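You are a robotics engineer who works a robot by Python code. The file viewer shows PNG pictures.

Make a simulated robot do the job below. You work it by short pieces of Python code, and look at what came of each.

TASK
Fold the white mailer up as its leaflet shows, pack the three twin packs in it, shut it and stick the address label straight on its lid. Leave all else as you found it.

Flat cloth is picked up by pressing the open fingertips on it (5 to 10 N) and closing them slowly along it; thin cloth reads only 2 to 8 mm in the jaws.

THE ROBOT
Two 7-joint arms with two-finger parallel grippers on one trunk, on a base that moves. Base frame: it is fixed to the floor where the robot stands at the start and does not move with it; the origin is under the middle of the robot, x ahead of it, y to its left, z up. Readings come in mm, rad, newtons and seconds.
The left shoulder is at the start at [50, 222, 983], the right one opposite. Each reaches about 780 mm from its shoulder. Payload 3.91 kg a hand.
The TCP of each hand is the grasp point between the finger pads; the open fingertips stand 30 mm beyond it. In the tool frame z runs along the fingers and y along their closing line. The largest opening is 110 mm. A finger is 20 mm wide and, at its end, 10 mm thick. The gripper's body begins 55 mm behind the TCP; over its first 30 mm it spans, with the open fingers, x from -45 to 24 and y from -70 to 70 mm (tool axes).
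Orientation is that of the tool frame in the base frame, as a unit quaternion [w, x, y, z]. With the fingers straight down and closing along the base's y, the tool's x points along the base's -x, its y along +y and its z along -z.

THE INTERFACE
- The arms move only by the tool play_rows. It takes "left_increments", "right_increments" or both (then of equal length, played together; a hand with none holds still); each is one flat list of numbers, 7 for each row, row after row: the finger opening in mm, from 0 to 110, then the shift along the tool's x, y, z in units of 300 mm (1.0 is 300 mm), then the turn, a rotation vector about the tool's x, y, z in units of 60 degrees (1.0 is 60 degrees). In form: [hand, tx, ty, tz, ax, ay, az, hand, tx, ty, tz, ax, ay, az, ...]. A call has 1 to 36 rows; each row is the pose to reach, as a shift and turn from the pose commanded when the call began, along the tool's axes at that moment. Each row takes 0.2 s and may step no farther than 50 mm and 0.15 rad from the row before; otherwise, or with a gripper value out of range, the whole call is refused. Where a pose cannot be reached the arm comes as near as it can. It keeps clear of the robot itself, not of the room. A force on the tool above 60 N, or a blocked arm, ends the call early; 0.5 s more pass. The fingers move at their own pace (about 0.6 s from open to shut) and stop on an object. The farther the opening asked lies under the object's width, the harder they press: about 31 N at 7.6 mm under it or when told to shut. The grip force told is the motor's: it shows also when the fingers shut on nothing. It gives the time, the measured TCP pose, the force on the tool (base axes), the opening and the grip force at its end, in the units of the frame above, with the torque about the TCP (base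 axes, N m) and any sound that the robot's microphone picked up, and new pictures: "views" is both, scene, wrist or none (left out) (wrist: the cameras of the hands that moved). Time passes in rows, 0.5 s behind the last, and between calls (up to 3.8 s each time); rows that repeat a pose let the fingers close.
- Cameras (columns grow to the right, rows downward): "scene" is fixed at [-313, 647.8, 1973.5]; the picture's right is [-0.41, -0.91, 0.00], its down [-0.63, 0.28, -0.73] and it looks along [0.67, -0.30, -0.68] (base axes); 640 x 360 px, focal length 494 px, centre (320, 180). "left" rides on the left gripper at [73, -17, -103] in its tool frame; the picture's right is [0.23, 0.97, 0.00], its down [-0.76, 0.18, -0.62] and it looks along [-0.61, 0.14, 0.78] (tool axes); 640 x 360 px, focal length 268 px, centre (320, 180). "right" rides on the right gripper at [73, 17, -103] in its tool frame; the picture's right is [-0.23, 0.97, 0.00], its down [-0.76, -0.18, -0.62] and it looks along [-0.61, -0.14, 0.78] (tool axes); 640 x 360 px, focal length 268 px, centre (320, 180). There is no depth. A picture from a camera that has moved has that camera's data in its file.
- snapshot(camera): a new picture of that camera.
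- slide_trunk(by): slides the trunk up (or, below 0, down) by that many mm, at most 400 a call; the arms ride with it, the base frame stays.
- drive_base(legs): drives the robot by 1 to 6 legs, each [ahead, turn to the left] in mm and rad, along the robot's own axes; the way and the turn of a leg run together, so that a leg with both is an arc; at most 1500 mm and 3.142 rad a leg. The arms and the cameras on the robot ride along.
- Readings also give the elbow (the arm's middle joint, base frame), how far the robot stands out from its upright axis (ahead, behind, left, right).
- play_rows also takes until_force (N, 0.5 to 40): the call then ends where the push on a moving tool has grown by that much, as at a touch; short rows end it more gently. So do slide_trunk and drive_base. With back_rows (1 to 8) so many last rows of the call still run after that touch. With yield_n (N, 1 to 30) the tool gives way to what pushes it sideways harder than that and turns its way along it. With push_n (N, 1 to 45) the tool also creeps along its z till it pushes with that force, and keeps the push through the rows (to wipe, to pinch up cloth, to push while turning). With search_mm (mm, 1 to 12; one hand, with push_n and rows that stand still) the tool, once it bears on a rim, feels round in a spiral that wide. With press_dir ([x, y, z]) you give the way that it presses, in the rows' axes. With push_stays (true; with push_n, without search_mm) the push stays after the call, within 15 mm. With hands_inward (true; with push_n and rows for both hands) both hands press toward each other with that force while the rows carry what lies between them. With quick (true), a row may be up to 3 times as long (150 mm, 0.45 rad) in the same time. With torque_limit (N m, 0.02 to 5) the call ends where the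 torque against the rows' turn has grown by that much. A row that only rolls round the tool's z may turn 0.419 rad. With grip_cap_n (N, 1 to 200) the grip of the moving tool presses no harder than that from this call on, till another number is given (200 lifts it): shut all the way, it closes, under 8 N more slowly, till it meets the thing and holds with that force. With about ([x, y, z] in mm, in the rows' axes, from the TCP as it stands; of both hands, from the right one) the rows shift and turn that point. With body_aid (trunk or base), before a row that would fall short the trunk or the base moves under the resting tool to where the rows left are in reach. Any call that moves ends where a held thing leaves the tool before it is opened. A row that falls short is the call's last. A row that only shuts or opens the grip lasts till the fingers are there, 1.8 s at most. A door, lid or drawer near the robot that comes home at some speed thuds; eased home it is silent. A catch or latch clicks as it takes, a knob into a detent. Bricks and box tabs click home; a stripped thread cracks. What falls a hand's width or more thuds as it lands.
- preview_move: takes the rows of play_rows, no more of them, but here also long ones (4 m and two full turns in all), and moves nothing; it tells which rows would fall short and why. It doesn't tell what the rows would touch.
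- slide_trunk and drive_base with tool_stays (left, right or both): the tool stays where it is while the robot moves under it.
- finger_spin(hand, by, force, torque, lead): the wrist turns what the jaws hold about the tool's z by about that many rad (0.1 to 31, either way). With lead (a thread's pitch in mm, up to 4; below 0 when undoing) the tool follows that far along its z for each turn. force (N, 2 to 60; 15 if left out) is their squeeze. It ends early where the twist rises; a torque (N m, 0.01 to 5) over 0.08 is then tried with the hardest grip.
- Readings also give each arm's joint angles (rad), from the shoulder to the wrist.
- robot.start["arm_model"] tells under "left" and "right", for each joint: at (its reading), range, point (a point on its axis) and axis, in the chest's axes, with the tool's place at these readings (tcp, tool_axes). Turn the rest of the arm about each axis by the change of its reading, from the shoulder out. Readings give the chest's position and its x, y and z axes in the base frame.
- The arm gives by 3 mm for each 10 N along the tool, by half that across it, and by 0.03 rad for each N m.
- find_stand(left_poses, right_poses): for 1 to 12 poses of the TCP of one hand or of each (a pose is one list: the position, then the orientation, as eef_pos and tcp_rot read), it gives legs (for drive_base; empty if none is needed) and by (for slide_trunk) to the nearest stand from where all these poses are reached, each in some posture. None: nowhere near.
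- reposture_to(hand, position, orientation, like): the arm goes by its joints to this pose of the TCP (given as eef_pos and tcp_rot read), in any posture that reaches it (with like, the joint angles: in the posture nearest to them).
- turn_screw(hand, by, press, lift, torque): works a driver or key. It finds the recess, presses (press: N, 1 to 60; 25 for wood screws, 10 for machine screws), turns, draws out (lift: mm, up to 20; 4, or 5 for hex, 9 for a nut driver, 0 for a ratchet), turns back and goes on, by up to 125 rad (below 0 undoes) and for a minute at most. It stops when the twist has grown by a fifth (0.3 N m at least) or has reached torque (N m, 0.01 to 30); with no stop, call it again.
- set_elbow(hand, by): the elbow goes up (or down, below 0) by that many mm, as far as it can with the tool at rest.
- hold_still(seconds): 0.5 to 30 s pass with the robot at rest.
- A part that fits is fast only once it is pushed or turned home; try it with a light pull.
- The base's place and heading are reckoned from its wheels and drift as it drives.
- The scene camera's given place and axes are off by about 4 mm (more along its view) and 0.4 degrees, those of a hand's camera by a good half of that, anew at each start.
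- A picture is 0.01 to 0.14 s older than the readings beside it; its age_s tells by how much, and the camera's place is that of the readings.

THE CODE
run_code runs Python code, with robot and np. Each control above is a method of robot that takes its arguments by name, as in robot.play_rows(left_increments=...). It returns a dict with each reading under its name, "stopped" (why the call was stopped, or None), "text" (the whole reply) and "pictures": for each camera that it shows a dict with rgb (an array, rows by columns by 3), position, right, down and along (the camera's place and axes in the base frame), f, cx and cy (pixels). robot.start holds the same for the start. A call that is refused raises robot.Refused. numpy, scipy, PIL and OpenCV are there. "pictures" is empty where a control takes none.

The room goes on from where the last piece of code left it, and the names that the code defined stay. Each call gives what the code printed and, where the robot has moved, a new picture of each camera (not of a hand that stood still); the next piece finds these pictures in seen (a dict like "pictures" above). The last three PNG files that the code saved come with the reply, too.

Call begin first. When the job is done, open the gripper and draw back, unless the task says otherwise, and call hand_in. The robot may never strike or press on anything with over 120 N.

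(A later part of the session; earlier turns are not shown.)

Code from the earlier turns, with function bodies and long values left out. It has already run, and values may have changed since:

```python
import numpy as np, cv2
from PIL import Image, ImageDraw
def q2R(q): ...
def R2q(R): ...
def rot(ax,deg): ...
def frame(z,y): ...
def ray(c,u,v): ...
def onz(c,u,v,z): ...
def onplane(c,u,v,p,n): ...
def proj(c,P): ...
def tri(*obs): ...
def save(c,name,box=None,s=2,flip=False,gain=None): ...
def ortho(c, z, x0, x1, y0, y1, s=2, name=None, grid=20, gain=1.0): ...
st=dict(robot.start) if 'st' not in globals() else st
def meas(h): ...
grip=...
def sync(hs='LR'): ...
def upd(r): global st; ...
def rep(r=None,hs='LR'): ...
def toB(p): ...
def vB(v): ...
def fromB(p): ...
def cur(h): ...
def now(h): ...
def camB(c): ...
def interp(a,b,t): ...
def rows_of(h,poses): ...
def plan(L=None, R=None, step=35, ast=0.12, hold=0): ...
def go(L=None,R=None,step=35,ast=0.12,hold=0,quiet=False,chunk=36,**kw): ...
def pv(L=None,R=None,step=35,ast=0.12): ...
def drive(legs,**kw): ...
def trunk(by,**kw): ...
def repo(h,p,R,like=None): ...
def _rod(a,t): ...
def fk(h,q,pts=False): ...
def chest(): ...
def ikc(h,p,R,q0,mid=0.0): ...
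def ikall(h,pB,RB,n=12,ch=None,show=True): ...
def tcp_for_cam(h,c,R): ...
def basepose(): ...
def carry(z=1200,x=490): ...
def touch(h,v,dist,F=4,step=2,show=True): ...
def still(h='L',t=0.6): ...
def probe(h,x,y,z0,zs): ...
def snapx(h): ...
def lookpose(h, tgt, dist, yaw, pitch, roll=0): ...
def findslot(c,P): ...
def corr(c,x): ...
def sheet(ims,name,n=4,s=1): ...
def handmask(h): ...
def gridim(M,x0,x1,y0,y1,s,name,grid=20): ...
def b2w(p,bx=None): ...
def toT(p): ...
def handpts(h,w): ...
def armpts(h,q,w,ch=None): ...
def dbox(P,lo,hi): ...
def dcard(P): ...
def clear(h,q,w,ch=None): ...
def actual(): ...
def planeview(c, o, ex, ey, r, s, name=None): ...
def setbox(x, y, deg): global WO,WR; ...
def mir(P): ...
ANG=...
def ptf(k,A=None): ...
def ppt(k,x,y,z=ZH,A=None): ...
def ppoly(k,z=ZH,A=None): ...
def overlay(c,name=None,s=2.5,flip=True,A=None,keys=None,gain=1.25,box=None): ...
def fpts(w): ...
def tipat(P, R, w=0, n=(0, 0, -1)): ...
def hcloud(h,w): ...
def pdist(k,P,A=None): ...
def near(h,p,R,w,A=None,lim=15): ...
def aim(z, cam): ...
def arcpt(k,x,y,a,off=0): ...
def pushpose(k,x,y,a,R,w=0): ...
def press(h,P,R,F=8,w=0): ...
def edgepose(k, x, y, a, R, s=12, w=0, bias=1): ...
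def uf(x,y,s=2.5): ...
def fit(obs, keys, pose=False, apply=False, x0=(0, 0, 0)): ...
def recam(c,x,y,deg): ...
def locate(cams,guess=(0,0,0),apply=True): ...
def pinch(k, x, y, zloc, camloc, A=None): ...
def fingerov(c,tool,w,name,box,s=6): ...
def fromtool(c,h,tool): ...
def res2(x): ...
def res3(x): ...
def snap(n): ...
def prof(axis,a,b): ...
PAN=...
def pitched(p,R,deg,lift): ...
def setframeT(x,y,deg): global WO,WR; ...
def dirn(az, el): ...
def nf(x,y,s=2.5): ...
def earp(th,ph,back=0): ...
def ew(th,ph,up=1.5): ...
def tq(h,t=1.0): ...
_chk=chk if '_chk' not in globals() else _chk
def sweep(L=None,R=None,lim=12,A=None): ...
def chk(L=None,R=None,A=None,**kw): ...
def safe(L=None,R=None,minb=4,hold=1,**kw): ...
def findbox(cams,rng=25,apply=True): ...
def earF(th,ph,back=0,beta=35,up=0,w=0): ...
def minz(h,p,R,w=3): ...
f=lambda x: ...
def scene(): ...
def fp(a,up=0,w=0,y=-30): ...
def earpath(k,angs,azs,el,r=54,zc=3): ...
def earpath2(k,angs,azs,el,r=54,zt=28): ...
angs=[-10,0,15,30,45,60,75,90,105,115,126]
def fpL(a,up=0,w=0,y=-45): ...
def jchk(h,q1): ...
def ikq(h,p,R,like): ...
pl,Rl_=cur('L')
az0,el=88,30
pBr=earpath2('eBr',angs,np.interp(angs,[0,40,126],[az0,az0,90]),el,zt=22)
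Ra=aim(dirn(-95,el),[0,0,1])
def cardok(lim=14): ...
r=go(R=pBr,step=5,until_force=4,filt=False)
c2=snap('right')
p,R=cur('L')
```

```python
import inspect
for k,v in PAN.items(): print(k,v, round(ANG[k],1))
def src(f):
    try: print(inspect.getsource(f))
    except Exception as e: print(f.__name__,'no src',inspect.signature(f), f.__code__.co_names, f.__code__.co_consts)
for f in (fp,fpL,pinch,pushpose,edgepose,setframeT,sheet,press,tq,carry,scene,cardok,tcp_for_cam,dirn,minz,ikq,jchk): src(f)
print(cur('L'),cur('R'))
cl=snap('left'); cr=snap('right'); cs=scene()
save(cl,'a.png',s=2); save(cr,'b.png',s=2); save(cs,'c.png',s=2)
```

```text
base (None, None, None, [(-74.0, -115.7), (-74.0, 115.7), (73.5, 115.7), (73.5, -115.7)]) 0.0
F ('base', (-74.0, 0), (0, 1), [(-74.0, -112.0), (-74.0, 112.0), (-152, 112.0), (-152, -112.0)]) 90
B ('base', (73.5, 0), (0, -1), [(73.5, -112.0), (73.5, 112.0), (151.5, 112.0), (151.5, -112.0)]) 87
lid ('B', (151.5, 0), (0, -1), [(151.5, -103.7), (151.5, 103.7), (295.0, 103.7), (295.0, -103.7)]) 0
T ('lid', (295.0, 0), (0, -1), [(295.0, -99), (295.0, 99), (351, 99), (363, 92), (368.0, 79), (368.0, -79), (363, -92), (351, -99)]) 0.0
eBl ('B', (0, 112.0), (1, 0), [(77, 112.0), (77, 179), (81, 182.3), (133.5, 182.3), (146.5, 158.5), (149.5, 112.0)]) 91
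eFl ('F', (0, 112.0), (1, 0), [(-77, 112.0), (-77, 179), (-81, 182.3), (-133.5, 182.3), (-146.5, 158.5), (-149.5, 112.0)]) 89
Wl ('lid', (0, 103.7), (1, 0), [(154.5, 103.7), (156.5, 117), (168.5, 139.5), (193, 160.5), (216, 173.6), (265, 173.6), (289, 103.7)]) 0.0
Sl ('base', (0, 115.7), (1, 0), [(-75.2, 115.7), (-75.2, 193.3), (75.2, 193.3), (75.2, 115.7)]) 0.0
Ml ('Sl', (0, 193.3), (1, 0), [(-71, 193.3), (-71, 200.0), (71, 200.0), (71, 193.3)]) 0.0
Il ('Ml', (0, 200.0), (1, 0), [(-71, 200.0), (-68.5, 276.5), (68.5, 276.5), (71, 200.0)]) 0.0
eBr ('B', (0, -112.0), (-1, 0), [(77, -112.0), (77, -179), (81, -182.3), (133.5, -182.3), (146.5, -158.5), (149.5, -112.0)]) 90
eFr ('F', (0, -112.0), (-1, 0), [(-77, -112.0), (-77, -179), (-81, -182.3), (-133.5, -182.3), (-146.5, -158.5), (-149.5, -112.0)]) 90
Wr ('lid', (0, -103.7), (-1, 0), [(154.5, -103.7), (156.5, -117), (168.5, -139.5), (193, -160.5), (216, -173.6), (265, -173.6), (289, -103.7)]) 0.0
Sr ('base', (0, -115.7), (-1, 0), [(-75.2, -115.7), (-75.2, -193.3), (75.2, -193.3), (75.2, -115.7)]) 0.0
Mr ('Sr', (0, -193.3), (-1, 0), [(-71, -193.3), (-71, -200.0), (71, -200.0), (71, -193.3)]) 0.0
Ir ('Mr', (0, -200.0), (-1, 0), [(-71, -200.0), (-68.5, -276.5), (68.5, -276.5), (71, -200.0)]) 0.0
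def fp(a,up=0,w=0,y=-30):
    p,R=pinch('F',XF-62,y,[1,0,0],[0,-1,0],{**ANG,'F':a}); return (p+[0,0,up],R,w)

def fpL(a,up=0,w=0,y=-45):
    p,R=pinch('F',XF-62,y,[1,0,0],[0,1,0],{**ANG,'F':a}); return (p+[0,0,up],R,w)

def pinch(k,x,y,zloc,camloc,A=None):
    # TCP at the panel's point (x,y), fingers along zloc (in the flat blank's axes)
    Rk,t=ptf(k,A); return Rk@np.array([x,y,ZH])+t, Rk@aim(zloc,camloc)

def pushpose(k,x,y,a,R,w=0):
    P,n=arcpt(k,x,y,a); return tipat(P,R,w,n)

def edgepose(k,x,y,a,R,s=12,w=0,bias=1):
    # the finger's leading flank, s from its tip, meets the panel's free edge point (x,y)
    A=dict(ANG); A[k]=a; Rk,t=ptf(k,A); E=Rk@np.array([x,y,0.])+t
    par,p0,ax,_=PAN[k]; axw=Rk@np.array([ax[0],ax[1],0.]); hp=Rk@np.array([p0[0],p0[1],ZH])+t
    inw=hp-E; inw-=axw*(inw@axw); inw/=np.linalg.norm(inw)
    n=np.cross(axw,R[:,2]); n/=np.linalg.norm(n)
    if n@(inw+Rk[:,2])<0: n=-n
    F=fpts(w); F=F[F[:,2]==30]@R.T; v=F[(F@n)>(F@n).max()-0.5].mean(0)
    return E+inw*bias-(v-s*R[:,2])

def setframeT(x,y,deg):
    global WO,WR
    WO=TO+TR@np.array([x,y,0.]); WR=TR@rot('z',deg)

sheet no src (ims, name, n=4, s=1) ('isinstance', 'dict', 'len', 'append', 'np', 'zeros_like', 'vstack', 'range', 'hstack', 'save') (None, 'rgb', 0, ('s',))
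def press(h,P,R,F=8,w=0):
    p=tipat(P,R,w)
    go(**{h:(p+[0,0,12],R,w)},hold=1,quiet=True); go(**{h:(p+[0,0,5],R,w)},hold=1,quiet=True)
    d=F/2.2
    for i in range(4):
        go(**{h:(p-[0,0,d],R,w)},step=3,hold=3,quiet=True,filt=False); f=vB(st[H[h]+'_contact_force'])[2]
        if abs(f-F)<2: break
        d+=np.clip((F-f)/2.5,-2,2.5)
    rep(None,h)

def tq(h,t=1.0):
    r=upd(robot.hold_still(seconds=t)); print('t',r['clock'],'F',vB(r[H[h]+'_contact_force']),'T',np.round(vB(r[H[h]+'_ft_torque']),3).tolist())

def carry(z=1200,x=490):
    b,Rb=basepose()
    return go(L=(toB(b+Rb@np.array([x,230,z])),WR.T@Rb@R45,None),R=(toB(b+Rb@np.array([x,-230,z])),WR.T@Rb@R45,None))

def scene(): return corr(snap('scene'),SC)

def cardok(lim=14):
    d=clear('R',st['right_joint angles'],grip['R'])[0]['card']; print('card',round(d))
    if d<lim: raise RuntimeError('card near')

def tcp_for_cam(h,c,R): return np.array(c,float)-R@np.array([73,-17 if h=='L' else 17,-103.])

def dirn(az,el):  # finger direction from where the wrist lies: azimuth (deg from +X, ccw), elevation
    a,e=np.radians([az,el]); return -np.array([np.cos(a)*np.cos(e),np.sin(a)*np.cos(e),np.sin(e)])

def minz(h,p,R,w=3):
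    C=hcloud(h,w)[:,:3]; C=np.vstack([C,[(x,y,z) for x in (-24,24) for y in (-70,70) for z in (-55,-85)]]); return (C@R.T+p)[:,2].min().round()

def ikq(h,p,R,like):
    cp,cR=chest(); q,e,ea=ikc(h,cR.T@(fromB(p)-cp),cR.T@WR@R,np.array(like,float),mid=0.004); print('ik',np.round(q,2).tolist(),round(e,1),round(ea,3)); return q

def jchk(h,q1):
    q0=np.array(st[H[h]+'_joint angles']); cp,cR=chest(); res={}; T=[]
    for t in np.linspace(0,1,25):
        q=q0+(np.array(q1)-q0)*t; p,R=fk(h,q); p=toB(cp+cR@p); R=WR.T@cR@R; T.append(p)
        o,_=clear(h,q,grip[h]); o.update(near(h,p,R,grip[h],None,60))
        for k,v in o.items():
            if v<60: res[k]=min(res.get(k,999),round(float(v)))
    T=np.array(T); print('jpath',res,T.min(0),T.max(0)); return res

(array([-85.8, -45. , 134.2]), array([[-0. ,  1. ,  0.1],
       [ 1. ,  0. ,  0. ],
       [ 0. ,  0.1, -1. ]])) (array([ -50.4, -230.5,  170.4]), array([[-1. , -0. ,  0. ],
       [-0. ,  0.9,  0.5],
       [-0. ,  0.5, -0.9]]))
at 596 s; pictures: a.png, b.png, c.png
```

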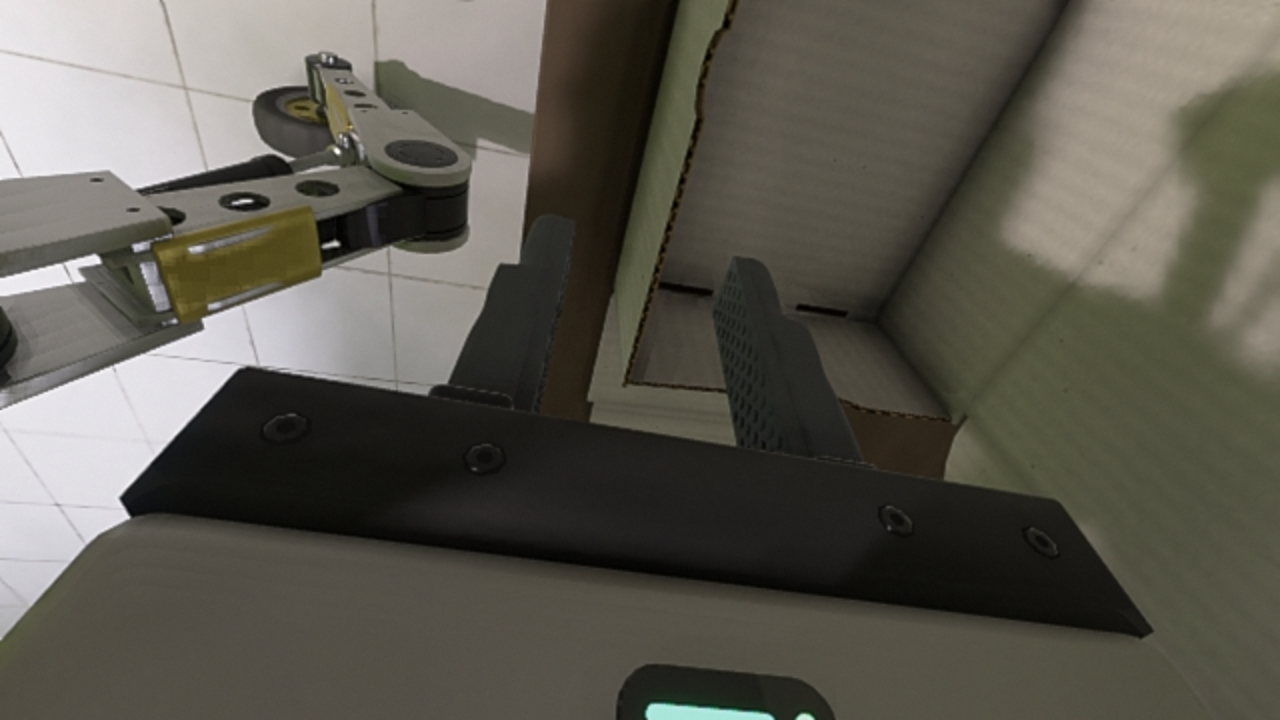

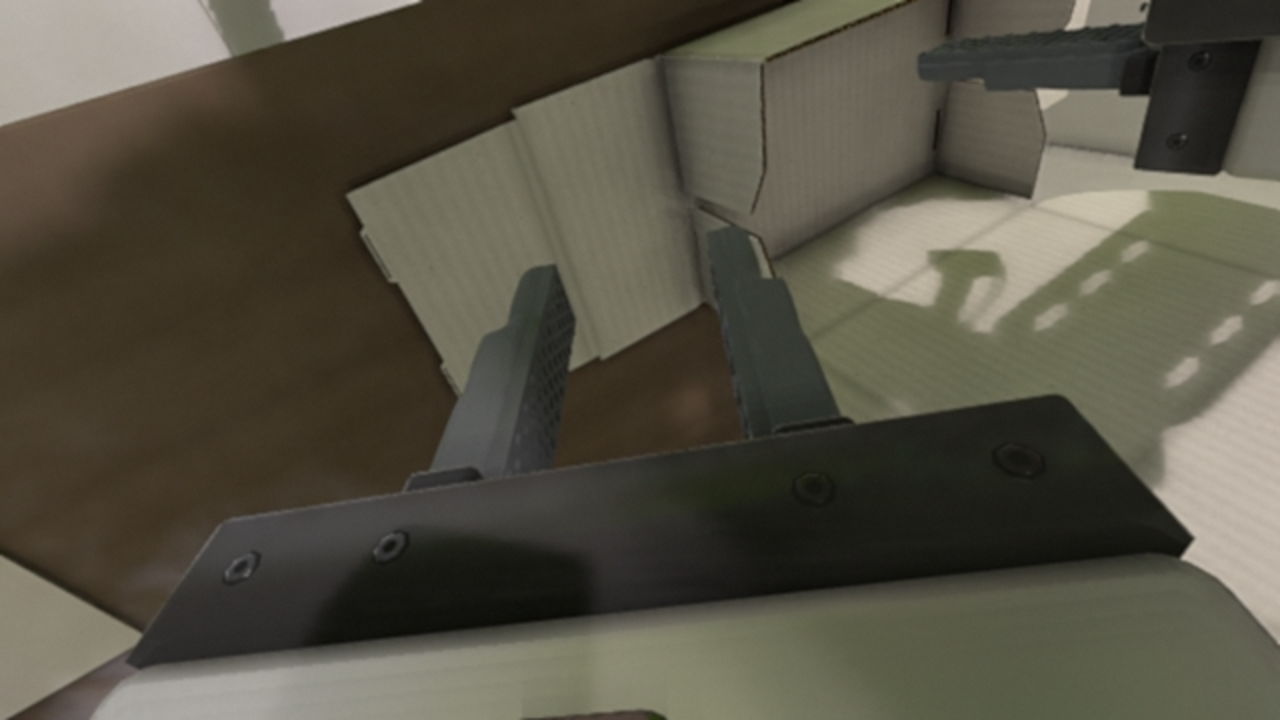

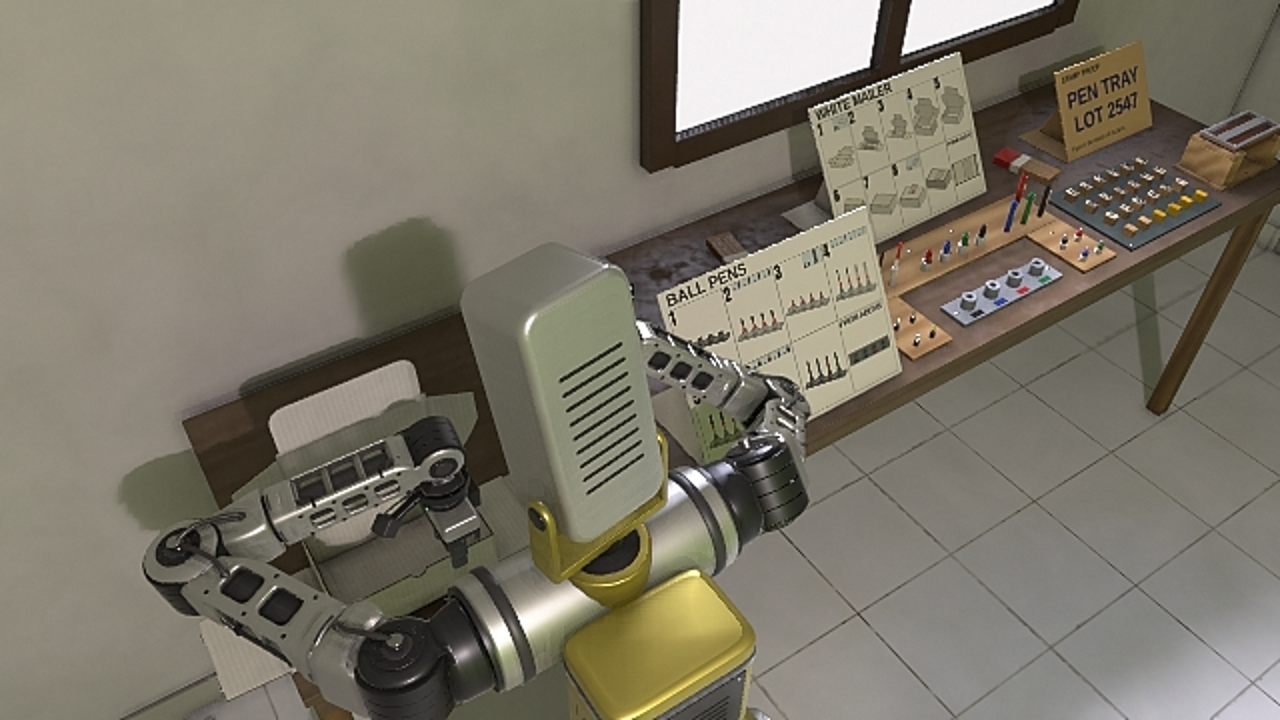

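```python
def ov(c,name,flip=False,A=None,s=2.5,keys=None,gain=1.25):
    im=overlay(c,None,s,False,A,keys,gain)
    for sy in (-1,1):
        for sx in (-1,1):
            P=np.array([(sx*39-15,sy*109,3),(sx*39+15,sy*109,3)])
            if ((P-c['position'])@c['along']>15).all(): cv2.polylines(im,[np.clip(proj(c,P)*s-.5,-9000,9000).round().astype(np.int32)],False,(40,255,255),1,cv2.LINE_AA)
    if flip: im=np.ascontiguousarray(im[::-1,::-1])
    Image.fromarray(im).save(name)
ov(cl,'a.png'); ov(cr,'b.png')
```

```text
at 596 s; pictures: a.png, b.png
```

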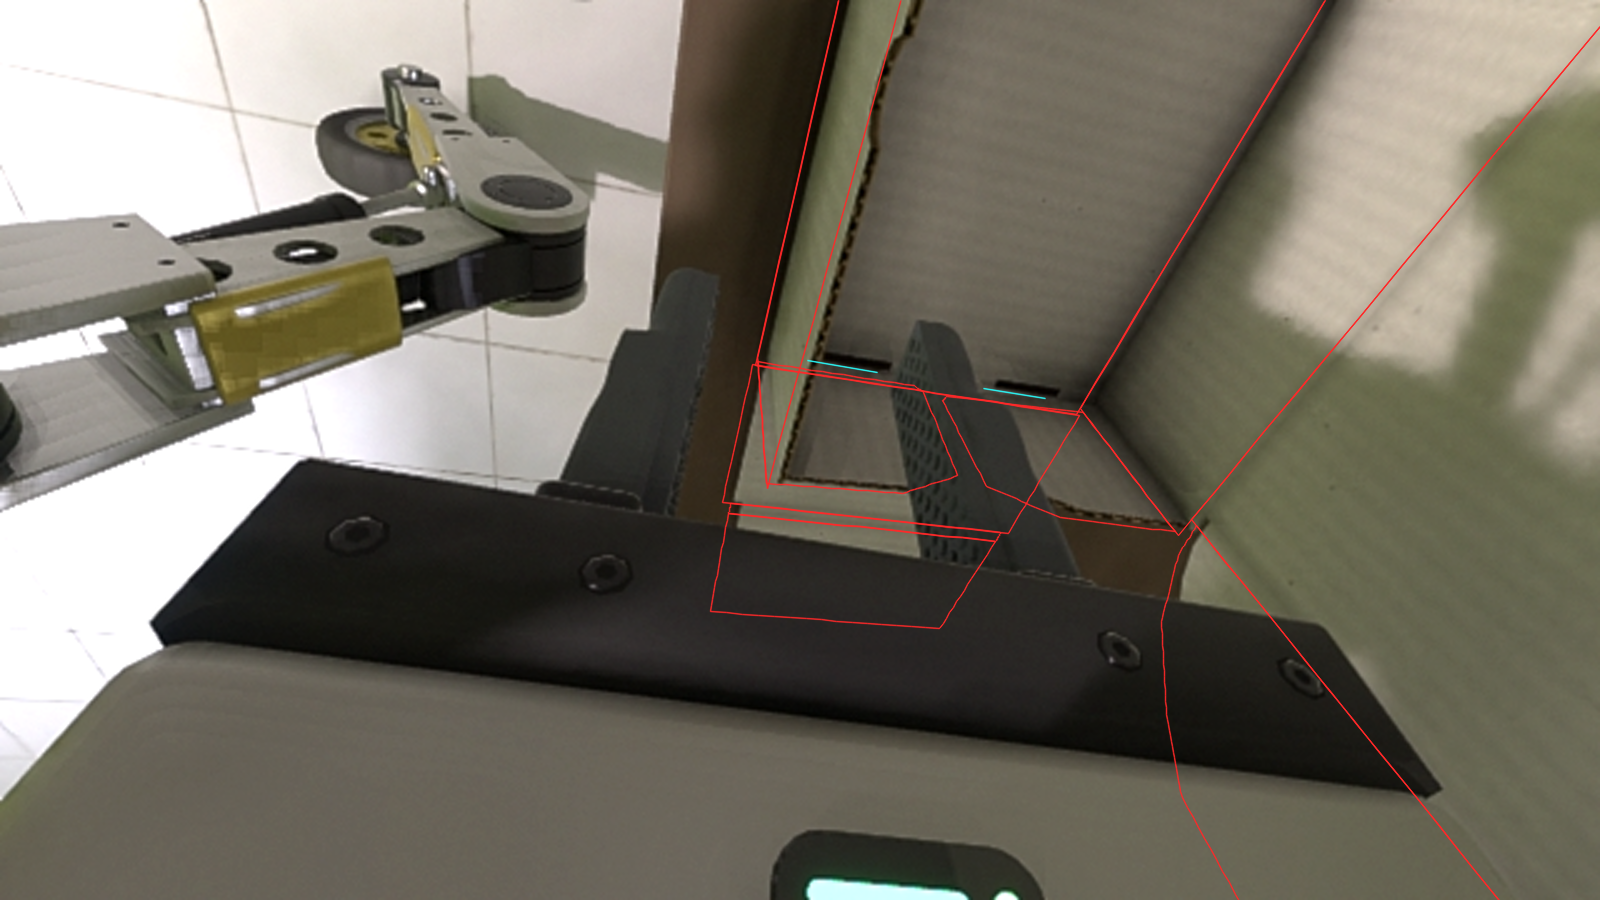

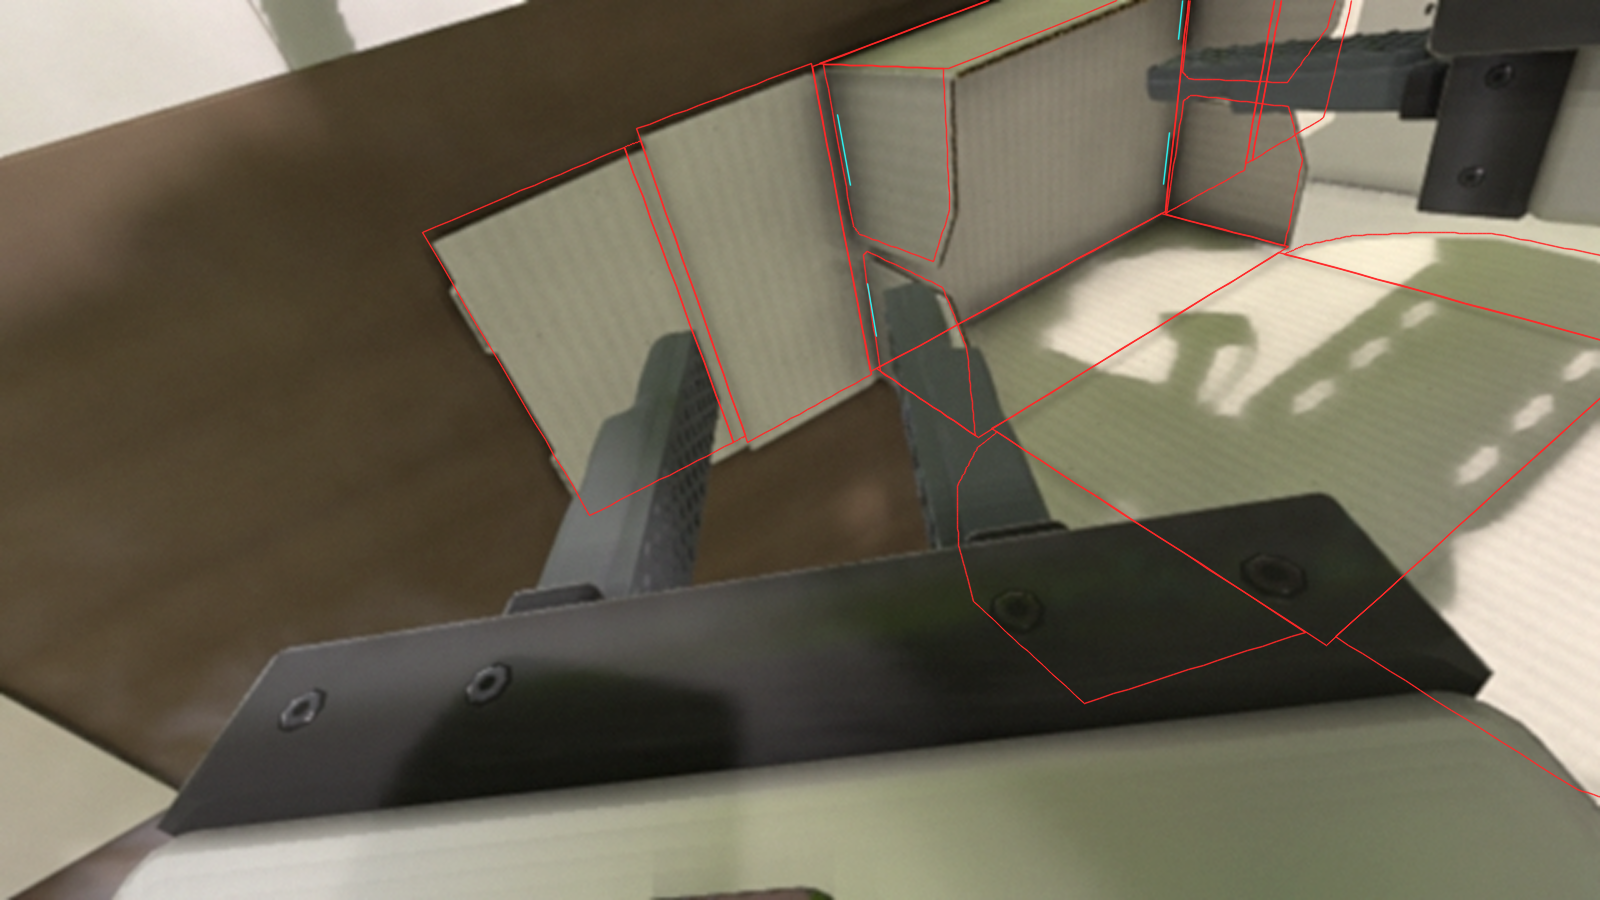

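```python
u=lambda x,y,s=2.5: np.array([x/s,y/s])
obs=[(cr,'Ir',-68.5,-276.5,3,u(432,243)),(cr,'Sr',-75.2,-193.3,3,u(641,136)),(cr,'Sr',75.2,-193.3,3,u(753,449)),
 (cr,'F',-152,-112,1.5,u(954,77)),(cr,'base',72,110.5,3,u(1172,215)),(cr,'B',151.5,112,1.5,u(1291,249)),
 (cl,'F',-152,-112,1.5,u(783,480)),(cl,'base',54,-109,3,u(1059,392)),(cl,'base',24,-109,3,u(997,384)),(cl,'base',-24,-109,3,u(890,367))]
x=fit(obs,['F','B'],pose=True)
```

```text
{'F': 90.1, 'B': 87.2} [3.2, 2.69, 0.19] res px [1.8, -0.2, 2.6, 0.8, 1.2, -0.9, 0.6, 0.8, -2.9, -0.1, -0.1, -0.0, -1.2, 1.8, -1.2, 1.0, -1.4, 0.3, -0.9, 0.4]
at 596 s; pictures: none, as the robot has not moved
```

```python
setbox(3.2,2.4,0.1)
code='''
def sR(s,tau,lean=0):
    t=np.radians(tau); d=np.array([np.tan(np.radians(lean)),-s*np.sin(t),-np.cos(t)]); return aim(d,[-1,0,0])
def sp(s,Y,z,tau,w,X=-5,lean=0):
    # pose with the inner finger's pad-side tip edge at (X, s*Y, z)
    R=sR(s,tau,lean); uo=R[:,1]*np.sign(R[1,1]*s)
    return (np.array([X,s*Y,z],float)-30*R[:,2]+uo*w/2,R,w)
def chain(a,b,c):
    P=[np.array([115.7,1.5])]
    for L,t in ((77.6,a),(6.7,a+b),(76.5,a+b+c)):
        t=np.radians(t); P.append(P[-1]+L*np.array([np.cos(t),np.sin(t)]))
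    return np.array(P)
def touchI(a,b,c,r,tau):
    # pad-side tip edge so that the fingertip touches the inner panel's outer face r from its crease
    P=chain(a,b,c); t=np.radians(a+b+c); e=np.array([np.cos(t),np.sin(t)]); n=np.array([np.sin(t),-np.cos(t)])
    Q=P[2]+e*r+1.5*n; ta=np.radians(tau); uo=np.array([np.cos(ta),-np.sin(ta)])
    back=-10*uo   # the back edge, from the pad edge
    return Q-back if back@n<0 else Q
'''
exec(code); open('lib9.py','w').write(code)
# (a,b,c,r,tau,w)
K=[(5,13,12,62,55,50),(15,15,14,60,55,50),(30,15,14,58,52,55),(45,15,14,56,48,60),(60,15,14,56,44,70),(75,15,14,56,40,80),(90,15,14,56,37,85),
   (90,25,22,56,35,85),(90,38,24,55,33,85),(90,50,26,54,30,80),(90,62,28,54,27,74),(90,74,31,54,22,66),(90,85,35,54,16,58),(90,90,45,54,10,47),(90,90,60,54,5,34),(90,90,75,53,0,22),(90,90,90,52,0,9.7)]
import matplotlib
''' '''
def draw2d(K,name):
    im=np.full((900,1400,3),255,np.uint8); f=lambda P:(np.array([[100+3*p[0],700-3*p[1]] for p in P])).round().astype(np.int32)
    cv2.polylines(im,[f([(-30,0),(191,0),(191,-40)])],False,(120,80,0),2)
    for i,(a,b,c,r,tau,w) in enumerate(K):
        col=tuple(int(v) for v in cv2.cvtColor(np.uint8([[[i*10,255,200]]]),cv2.COLOR_HSV2RGB)[0,0])
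        cv2.polylines(im,[f(chain(a,b,c))],False,col,2,cv2.LINE_AA)
        Q=touchI(a,b,c,r,tau); p,R,_=sp(1,Q[0],Q[1],tau,w)
        for s in (-1,1):
            F=np.array([(0,s*(w/2+t),z) for z,t in ((30,0),(30,10),(0,10),(0,14.5),(-45,14.5),(-45,0))])@R.T+p
            cv2.polylines(im,[f(F[:,1:])],True,col,1,cv2.LINE_AA)
        O=Q+w*np.array([np.cos(np.radians(tau)),-np.sin(np.radians(tau))]); print(a,a+b+c-90,Q,'outer tip',O)
    Image.fromarray(im).save(name)
draw2d(K,'a.png')
```

```text
box in table frame [-46.8 137.4   0. ] 0.1
Traceback (most recent call last):
  File "code99", line 25, in <module>
    import matplotlib
ModuleNotFoundError: No module named 'matplotlib'
at 596 s; pictures: none, as the robot has not moved
```

```python
def draw2d(K,name):
    im=np.full((900,1400,3),255,np.uint8); f=lambda P:(np.array([[100+3*p[0],650-3*p[1]] for p in P])).round().astype(np.int32)
    cv2.polylines(im,[f([(-30,0),(191,0),(191,-40)])],False,(120,80,0),2)
    for i,(a,b,c,r,tau,w) in enumerate(K):
        col=tuple(int(v) for v in cv2.cvtColor(np.uint8([[[i*10,255,200]]]),cv2.COLOR_HSV2RGB)[0,0])
        cv2.polylines(im,[f(chain(a,b,c))],False,col,2,cv2.LINE_AA)
        Q=touchI(a,b,c,r,tau); p,R,_=sp(1,Q[0],Q[1],tau,w)
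        for s in (-1,1):
            F=np.array([(0,s*(w/2+t),z) for z,t in ((30,0),(30,10),(0,10),(0,14.5),(-45,14.5),(-45,0))])@R.T+p
            cv2.polylines(im,[f(F[:,1:])],True,col,1,cv2.LINE_AA)
        O=Q+w*np.array([np.cos(np.radians(tau)),-np.sin(np.radians(tau))]); print(a,a+b+c-90,Q,'outer tip',O)
    Image.fromarray(im).save(name)
draw2d(K,'a.png')
```

```text
5 -60 [259.6  31.8] outer tip [288.2  -9.1]
15 -46 [246.4  57.3] outer tip [275.1  16.4]
30 -31 [225.   86.1] outer tip [258.8  42.8]
45 -16 [197.5 108.2] outer tip [237.6  63.6]
60 -1 [165.9 124.2] outer tip [216.3  75.6]
75 14 [131.4 131.4] outer tip [192.6  80. ]
90 29 [ 96.1 129.3] outer tip [164.   78.1]
90 47 [ 81.1 118.7] outer tip [150.8  70. ]
90 62 [ 63.7 111.5] outer tip [135.   65.2]
90 76 [58.5 97.9] outer tip [127.8  57.9]
90 90 [55.8 83.7] outer tip [121.7  50.2]
90 105 [56.7 68.4] outer tip [117.9  43.7]
90 120 [61.5 54. ] outer tip [117.3  38. ]
90 135 [69.8 42. ] outer tip [116.   33.8]
90 150 [80.7 33.1] outer tip [114.6  30.1]
90 165 [93.8 28.3] outer tip [115.8  28.3]
90 180 [107.5  27.1] outer tip [117.2  27.1]
at 596 s; pictures: a.png
```

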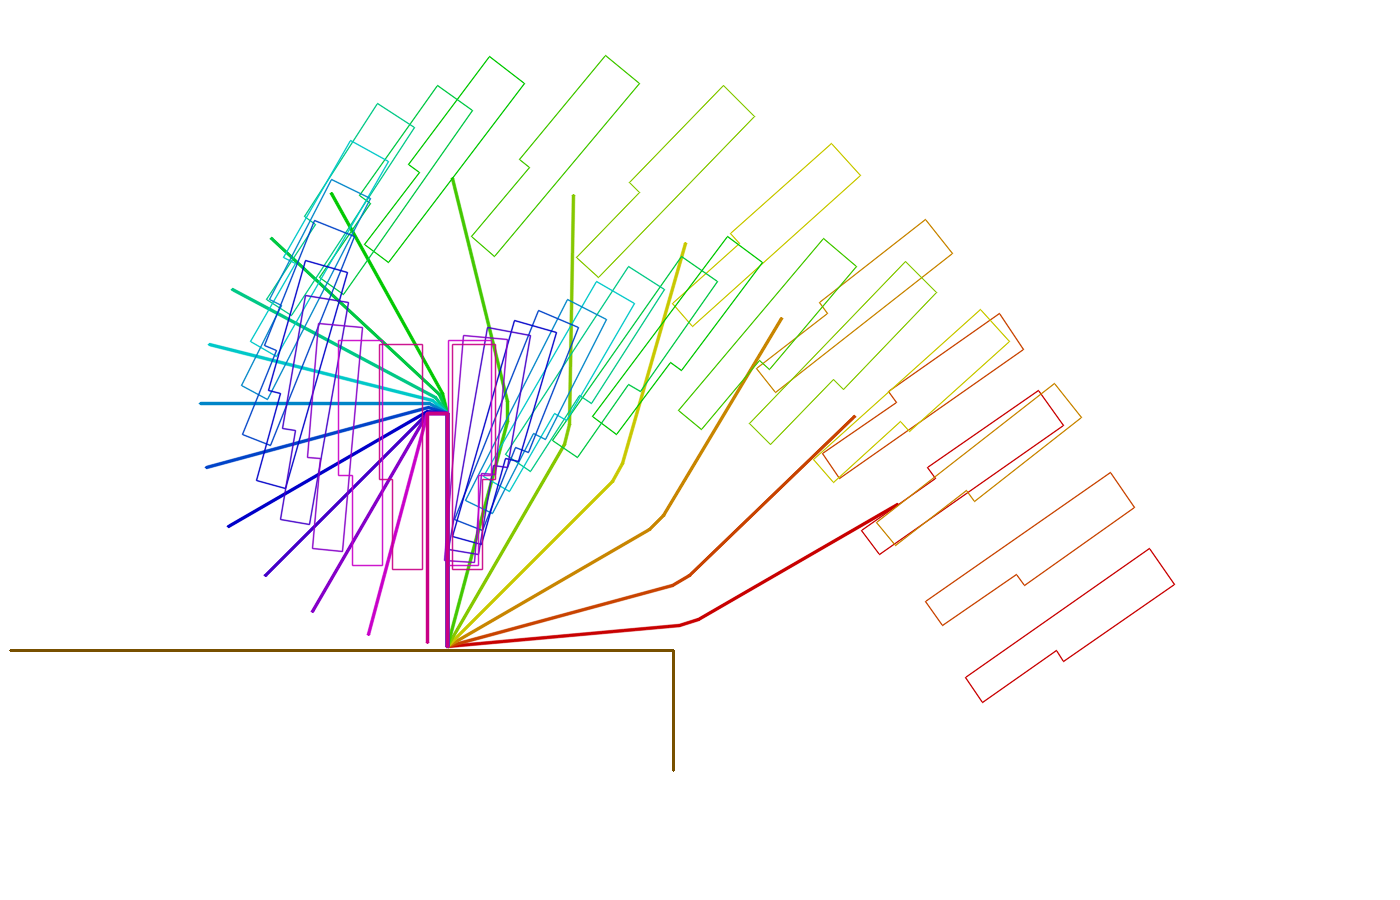

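```python
def sidepath(s,K,X=-5,lean=0,wmin=119):
    P=[]
    for a,b,c,r,tau,w in K:
        Q=touchI(a,b,c,r,tau)
        if a>=90: w=max(w,(wmin-Q[0])/np.cos(np.radians(tau)))
        P.append(sp(s,Q[0],Q[1],tau,w,X,lean))
    return P
PL=sidepath(1,K)
pre=[sp(1,300,60,55,50),sp(1,296,-8,55,50),sp(1,262,-28,55,50),sp(1,262,0,55,50)]
pL,RL=cur('L')
way=[(pL+[-25,0,45],RL,40),(np.array([-110,150,190]),aim([0,0,-1],[-1,0.4,0]),40),(np.array([-60,300,150]),sR(1,35),50),pre[0]]
m=chk(L=way)
m=_chk(L=way+pre[1:]+PL)
print([round(p[2],1) for p in PL])
```

```text
22 rows {'Lmg': (0.09, 8)}
  q L [1.25, 1.27, -1.67, 0.91, 2.62, -1.65, -0.53]
  box: {}
44 rows {'Lmg': (0.09, 8), 'LtableF': (27.0, 43)}
  q L [1.36, 1.03, -1.51, 2.01, 1.42, -1.51, 0.98]
[50, 50, 55, 60, 70, 80, 85, 85, 85, 80, 74, np.float64(67.2), np.float64(59.8), np.float64(50.0), np.float64(38.4), np.float64(25.2), np.float64(11.5)]
at 596 s; pictures: none, as the robot has not moved
```

```python
r=safe(L=way); actual()
cl=snap('left'); ov(cl,'a.png',flip=True)
```

```text
22 rows {'Lmg': (0.09, 8)}
  q L [1.25, 1.27, -1.67, 0.91, 2.62, -1.65, -0.53]
  box: {}
 L p=[ -4.3 338.8  58.8] d=[ 0.5 -0.1  1.5] e=0.001 F=[-0.3  1.2  0.3] w=49.7 g=0.1
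L {} [1.143, 1.258, -1.517, 0.887, 2.56, -1.669, -0.518] elbow [-293.4  509.   269.9]
R {'card': 65} [0.817, 0.712, -0.583, 2.227, 1.539, -1.714, 1.236] elbow [-214.7 -399.3  162.7]
at 602 s; pictures: scene, left, a.png
```

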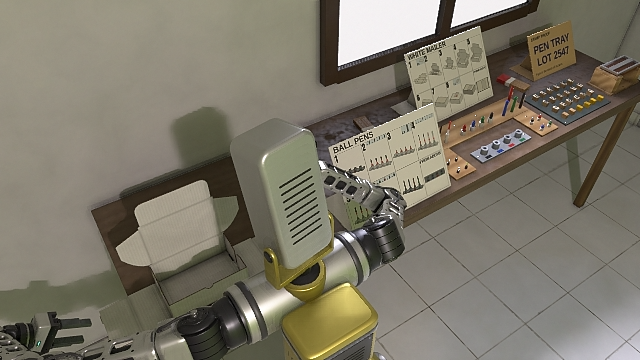

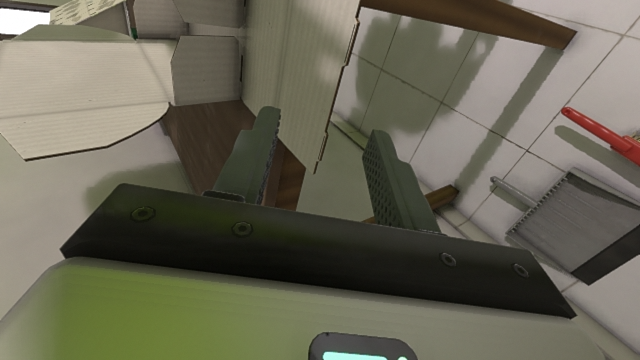

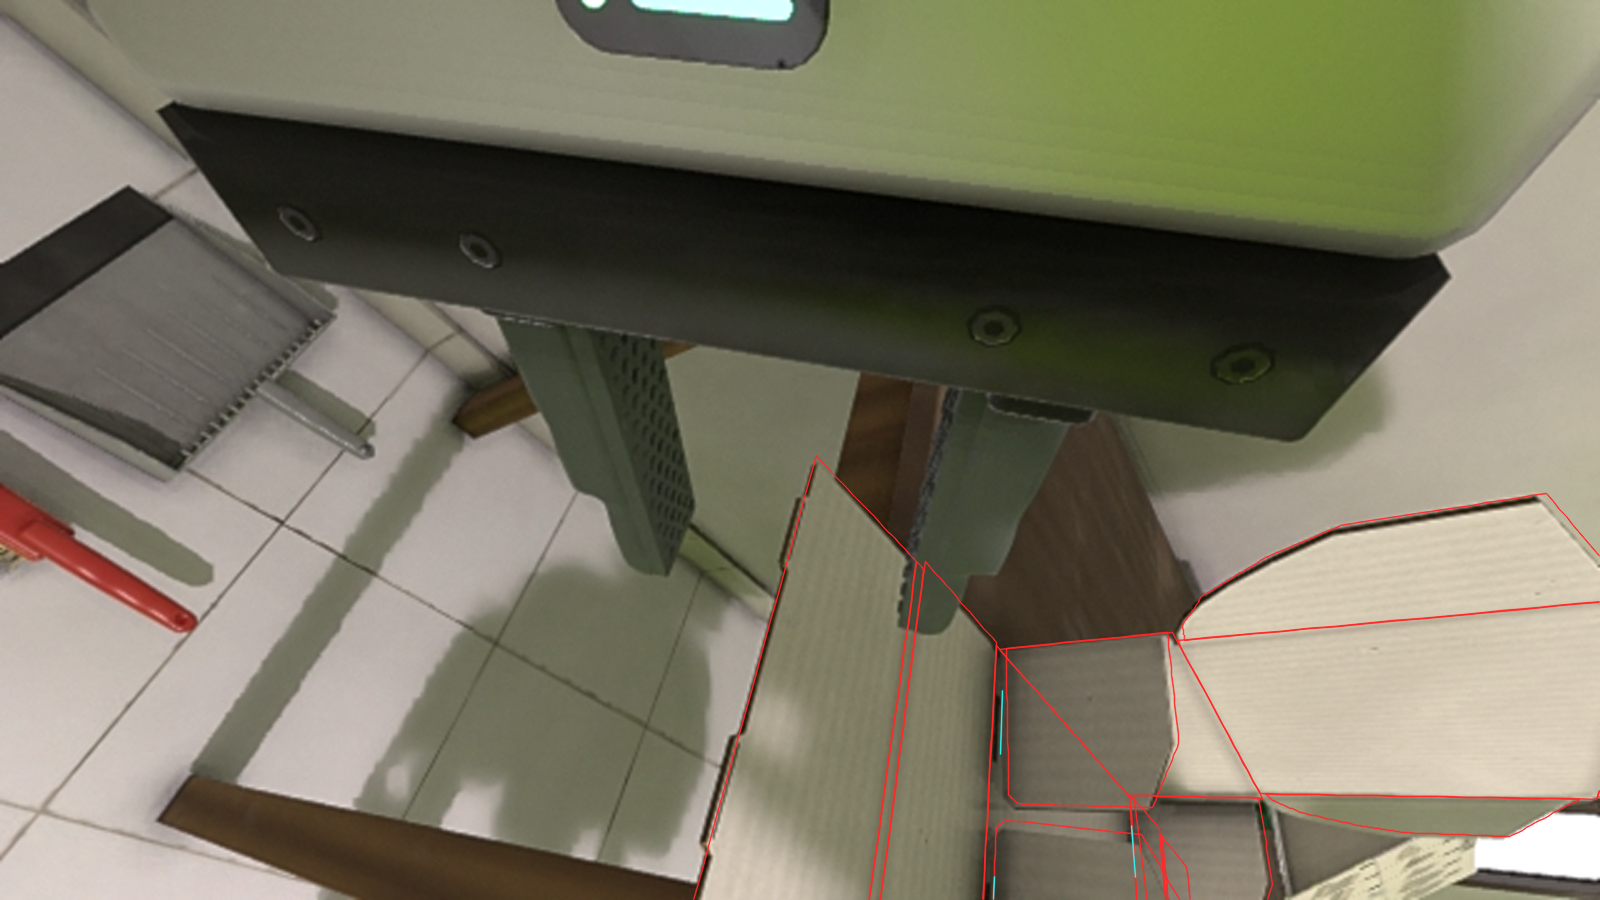

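```python
pR,RR=cur('R')
g=fp(90,70,40,y=-45)
way=[(np.array([-95,-150,165]),aim([0,0.25,-1],[-1,-1,0]),40),g]
r=safe(R=way); actual()
cr=snap('right'); ov(cr,'a.png',flip=True)
print(fp(90,0,0,y=-45))
```

```text
14 rows {'Rmg': (0.28, 1), 'Rcard': (23.0, 7)}
  q R [1.6, 0.01, -1.55, 1.73, 1.6, -1.59, 0.15]
  box: {}
 R p=[-72.5 -44.4 133.6] d=[1.  0.4 0.1] e=0.003 F=[-0.4  0.2  0.3] w=39.5 g=0.1
L {} [1.225, 1.267, -1.63, 0.901, 2.601, -1.658, -0.525] elbow [-294.3  510.4  265.9]
R {'card': 95} [1.489, -0.003, -1.438, 1.719, 1.513, -1.716, 0.14] elbow [ -98.7 -195.8  283.3]
(array([-74. , -45. ,  63.5]), array([[ 0., -1.,  0.],
       [-1.,  0.,  0.],
       [ 0., -0., -1.]]), 0)
at 605 s; pictures: scene, right, a.png
```

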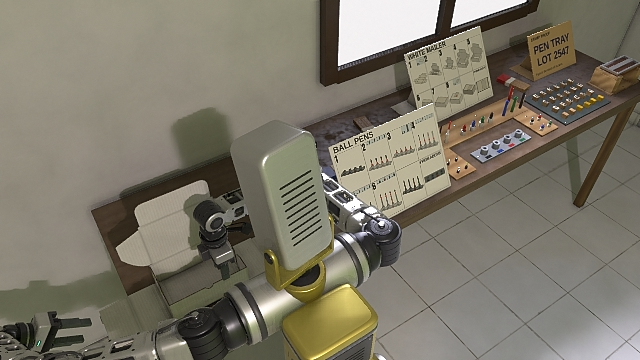

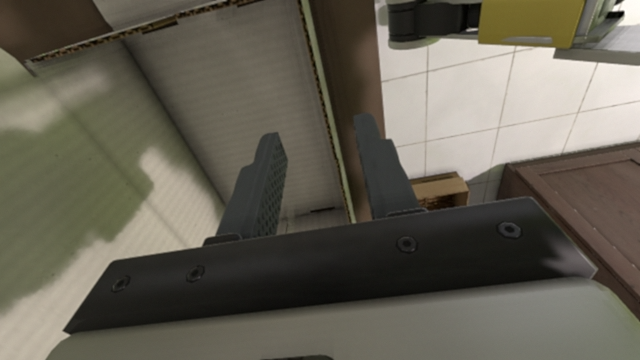

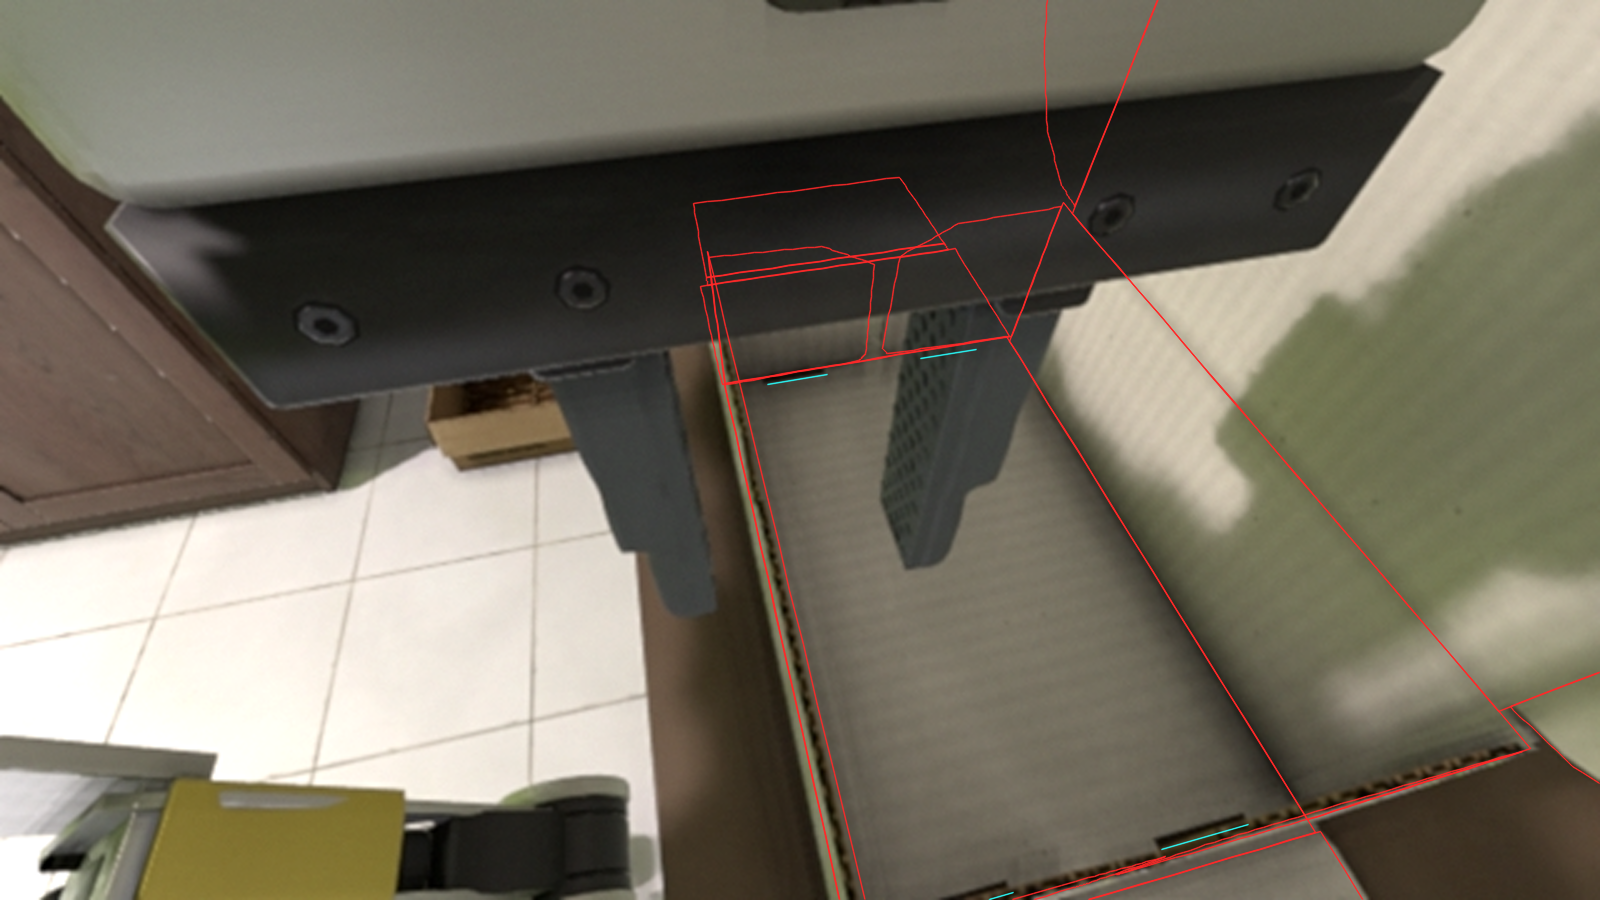

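```python
def sh(P,d): return (P[0]+np.array(d,float),P[1],P[2])
go(R=sh(fp(90,70,30,y=-45),[-0.7,0,0]),hold=1,quiet=True)
go(R=sh(fp(90,0,30,y=-45),[-0.7,0,0]),step=15,hold=2)
go(R=sh(fp(90,0,8,y=-45),[-0.7,0,0]),hold=2,quiet=True)
go(R=sh(fp(90,0,0,y=-45),[-0.7,0,0]),hold=4,filt=False)
go(R=sh(fp(88.5,-2,0,y=-45),[-0.7,0,0]),step=1,hold=3,filt=False)
tq('R'); tq('L')
```

```text
R p=[-74.3 -45.4  63.2] d=[ 0.3 -0.3 -0.2] e=0.003 F=[0.2 0.5 0.4] w=29.8 g=0.0
 R p=[-75.7 -44.6  64.7] d=[-1.   0.4  1.2] e=0.005 F=[ 0.5 -0.5  0.3] w=2.4 g=31.5
 R p=[-77.3 -44.6  64.4] d=[-1.   0.4  2.9] e=0.004 F=[-0.6 -0.3  4.7] w=2.4 g=30.9
t 610.9 F [-0.7 -0.7  4.9] T [-0.042, 0.057, -0.02]
t 611.9 F [-0.1 -0.3  0. ] T [0.013, 0.018, -0.01]
at 612 s; pictures: scene, right
```

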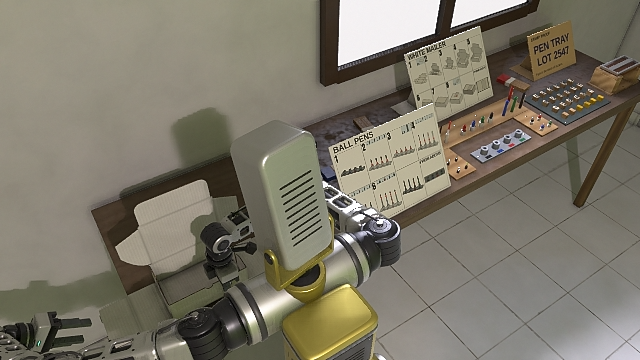

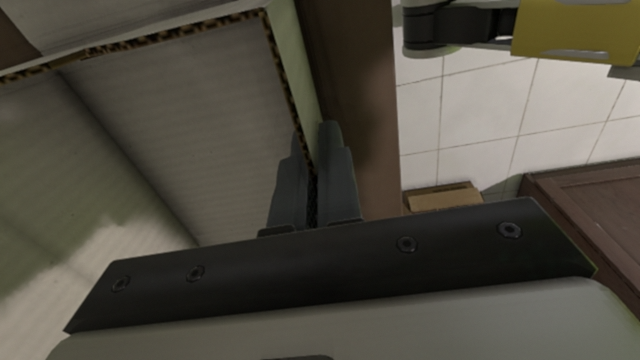

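```python
go(R=sh(fp(88.5,-3.2,0,y=-45),[-0.7,0,0]),step=1,hold=2,filt=False)
X0=-15
PL=sidepath(1,K,X0)
pre=[sp(1,300,60,55,50,X0),sp(1,296,-12,55,50,X0),sp(1,262,-30,55,50,X0),sp(1,262,0,55,50,X0)]
m=_chk(L=pre+PL); pv(L=pre+PL)
go(L=pre[:3],step=15,hold=1)
c1=snap('left')
go(L=pre[3:]+PL[:2],step=8,hold=1,until_force=5)
c2=snap('left')
sheet([c1['rgb'][::-1,::-1],c2['rgb'][::-1,::-1]],'a.png',n=2,s=1)
ov(c2,'b.png',flip=True,A={**ANG,'Sl':15,'Ml':15,'Il':14},s=2)
```

```text
R p=[-77.3 -44.6  64.4] d=[-1.   0.4  4.1] e=0.004 F=[-0.7 -0.9  6.7] w=2.4 g=31.4
24 rows {'Lmg': (0.25, 2), 'LtableF': (27.0, 23), 'LR': (38.0, 22)}
  q L [1.3, 1.06, -1.45, 2.05, 1.4, -1.53, 0.99]
24 rows: every row is in reach
 L p=[-15.3 300.4 -32.7] d=[-0.2 -0.4  0.4] e=0.002 F=[ 0.3 -0.   0. ] w=49.7 g=0.1
 L p=[-15.3 284.5  52.6] d=[-0.2 -0.6 -1. ] e=0.002 F=[ 0.2  1.  -0.5] w=49.4 g=0.1
at 619 s; pictures: scene, left, a.png, b.png
```

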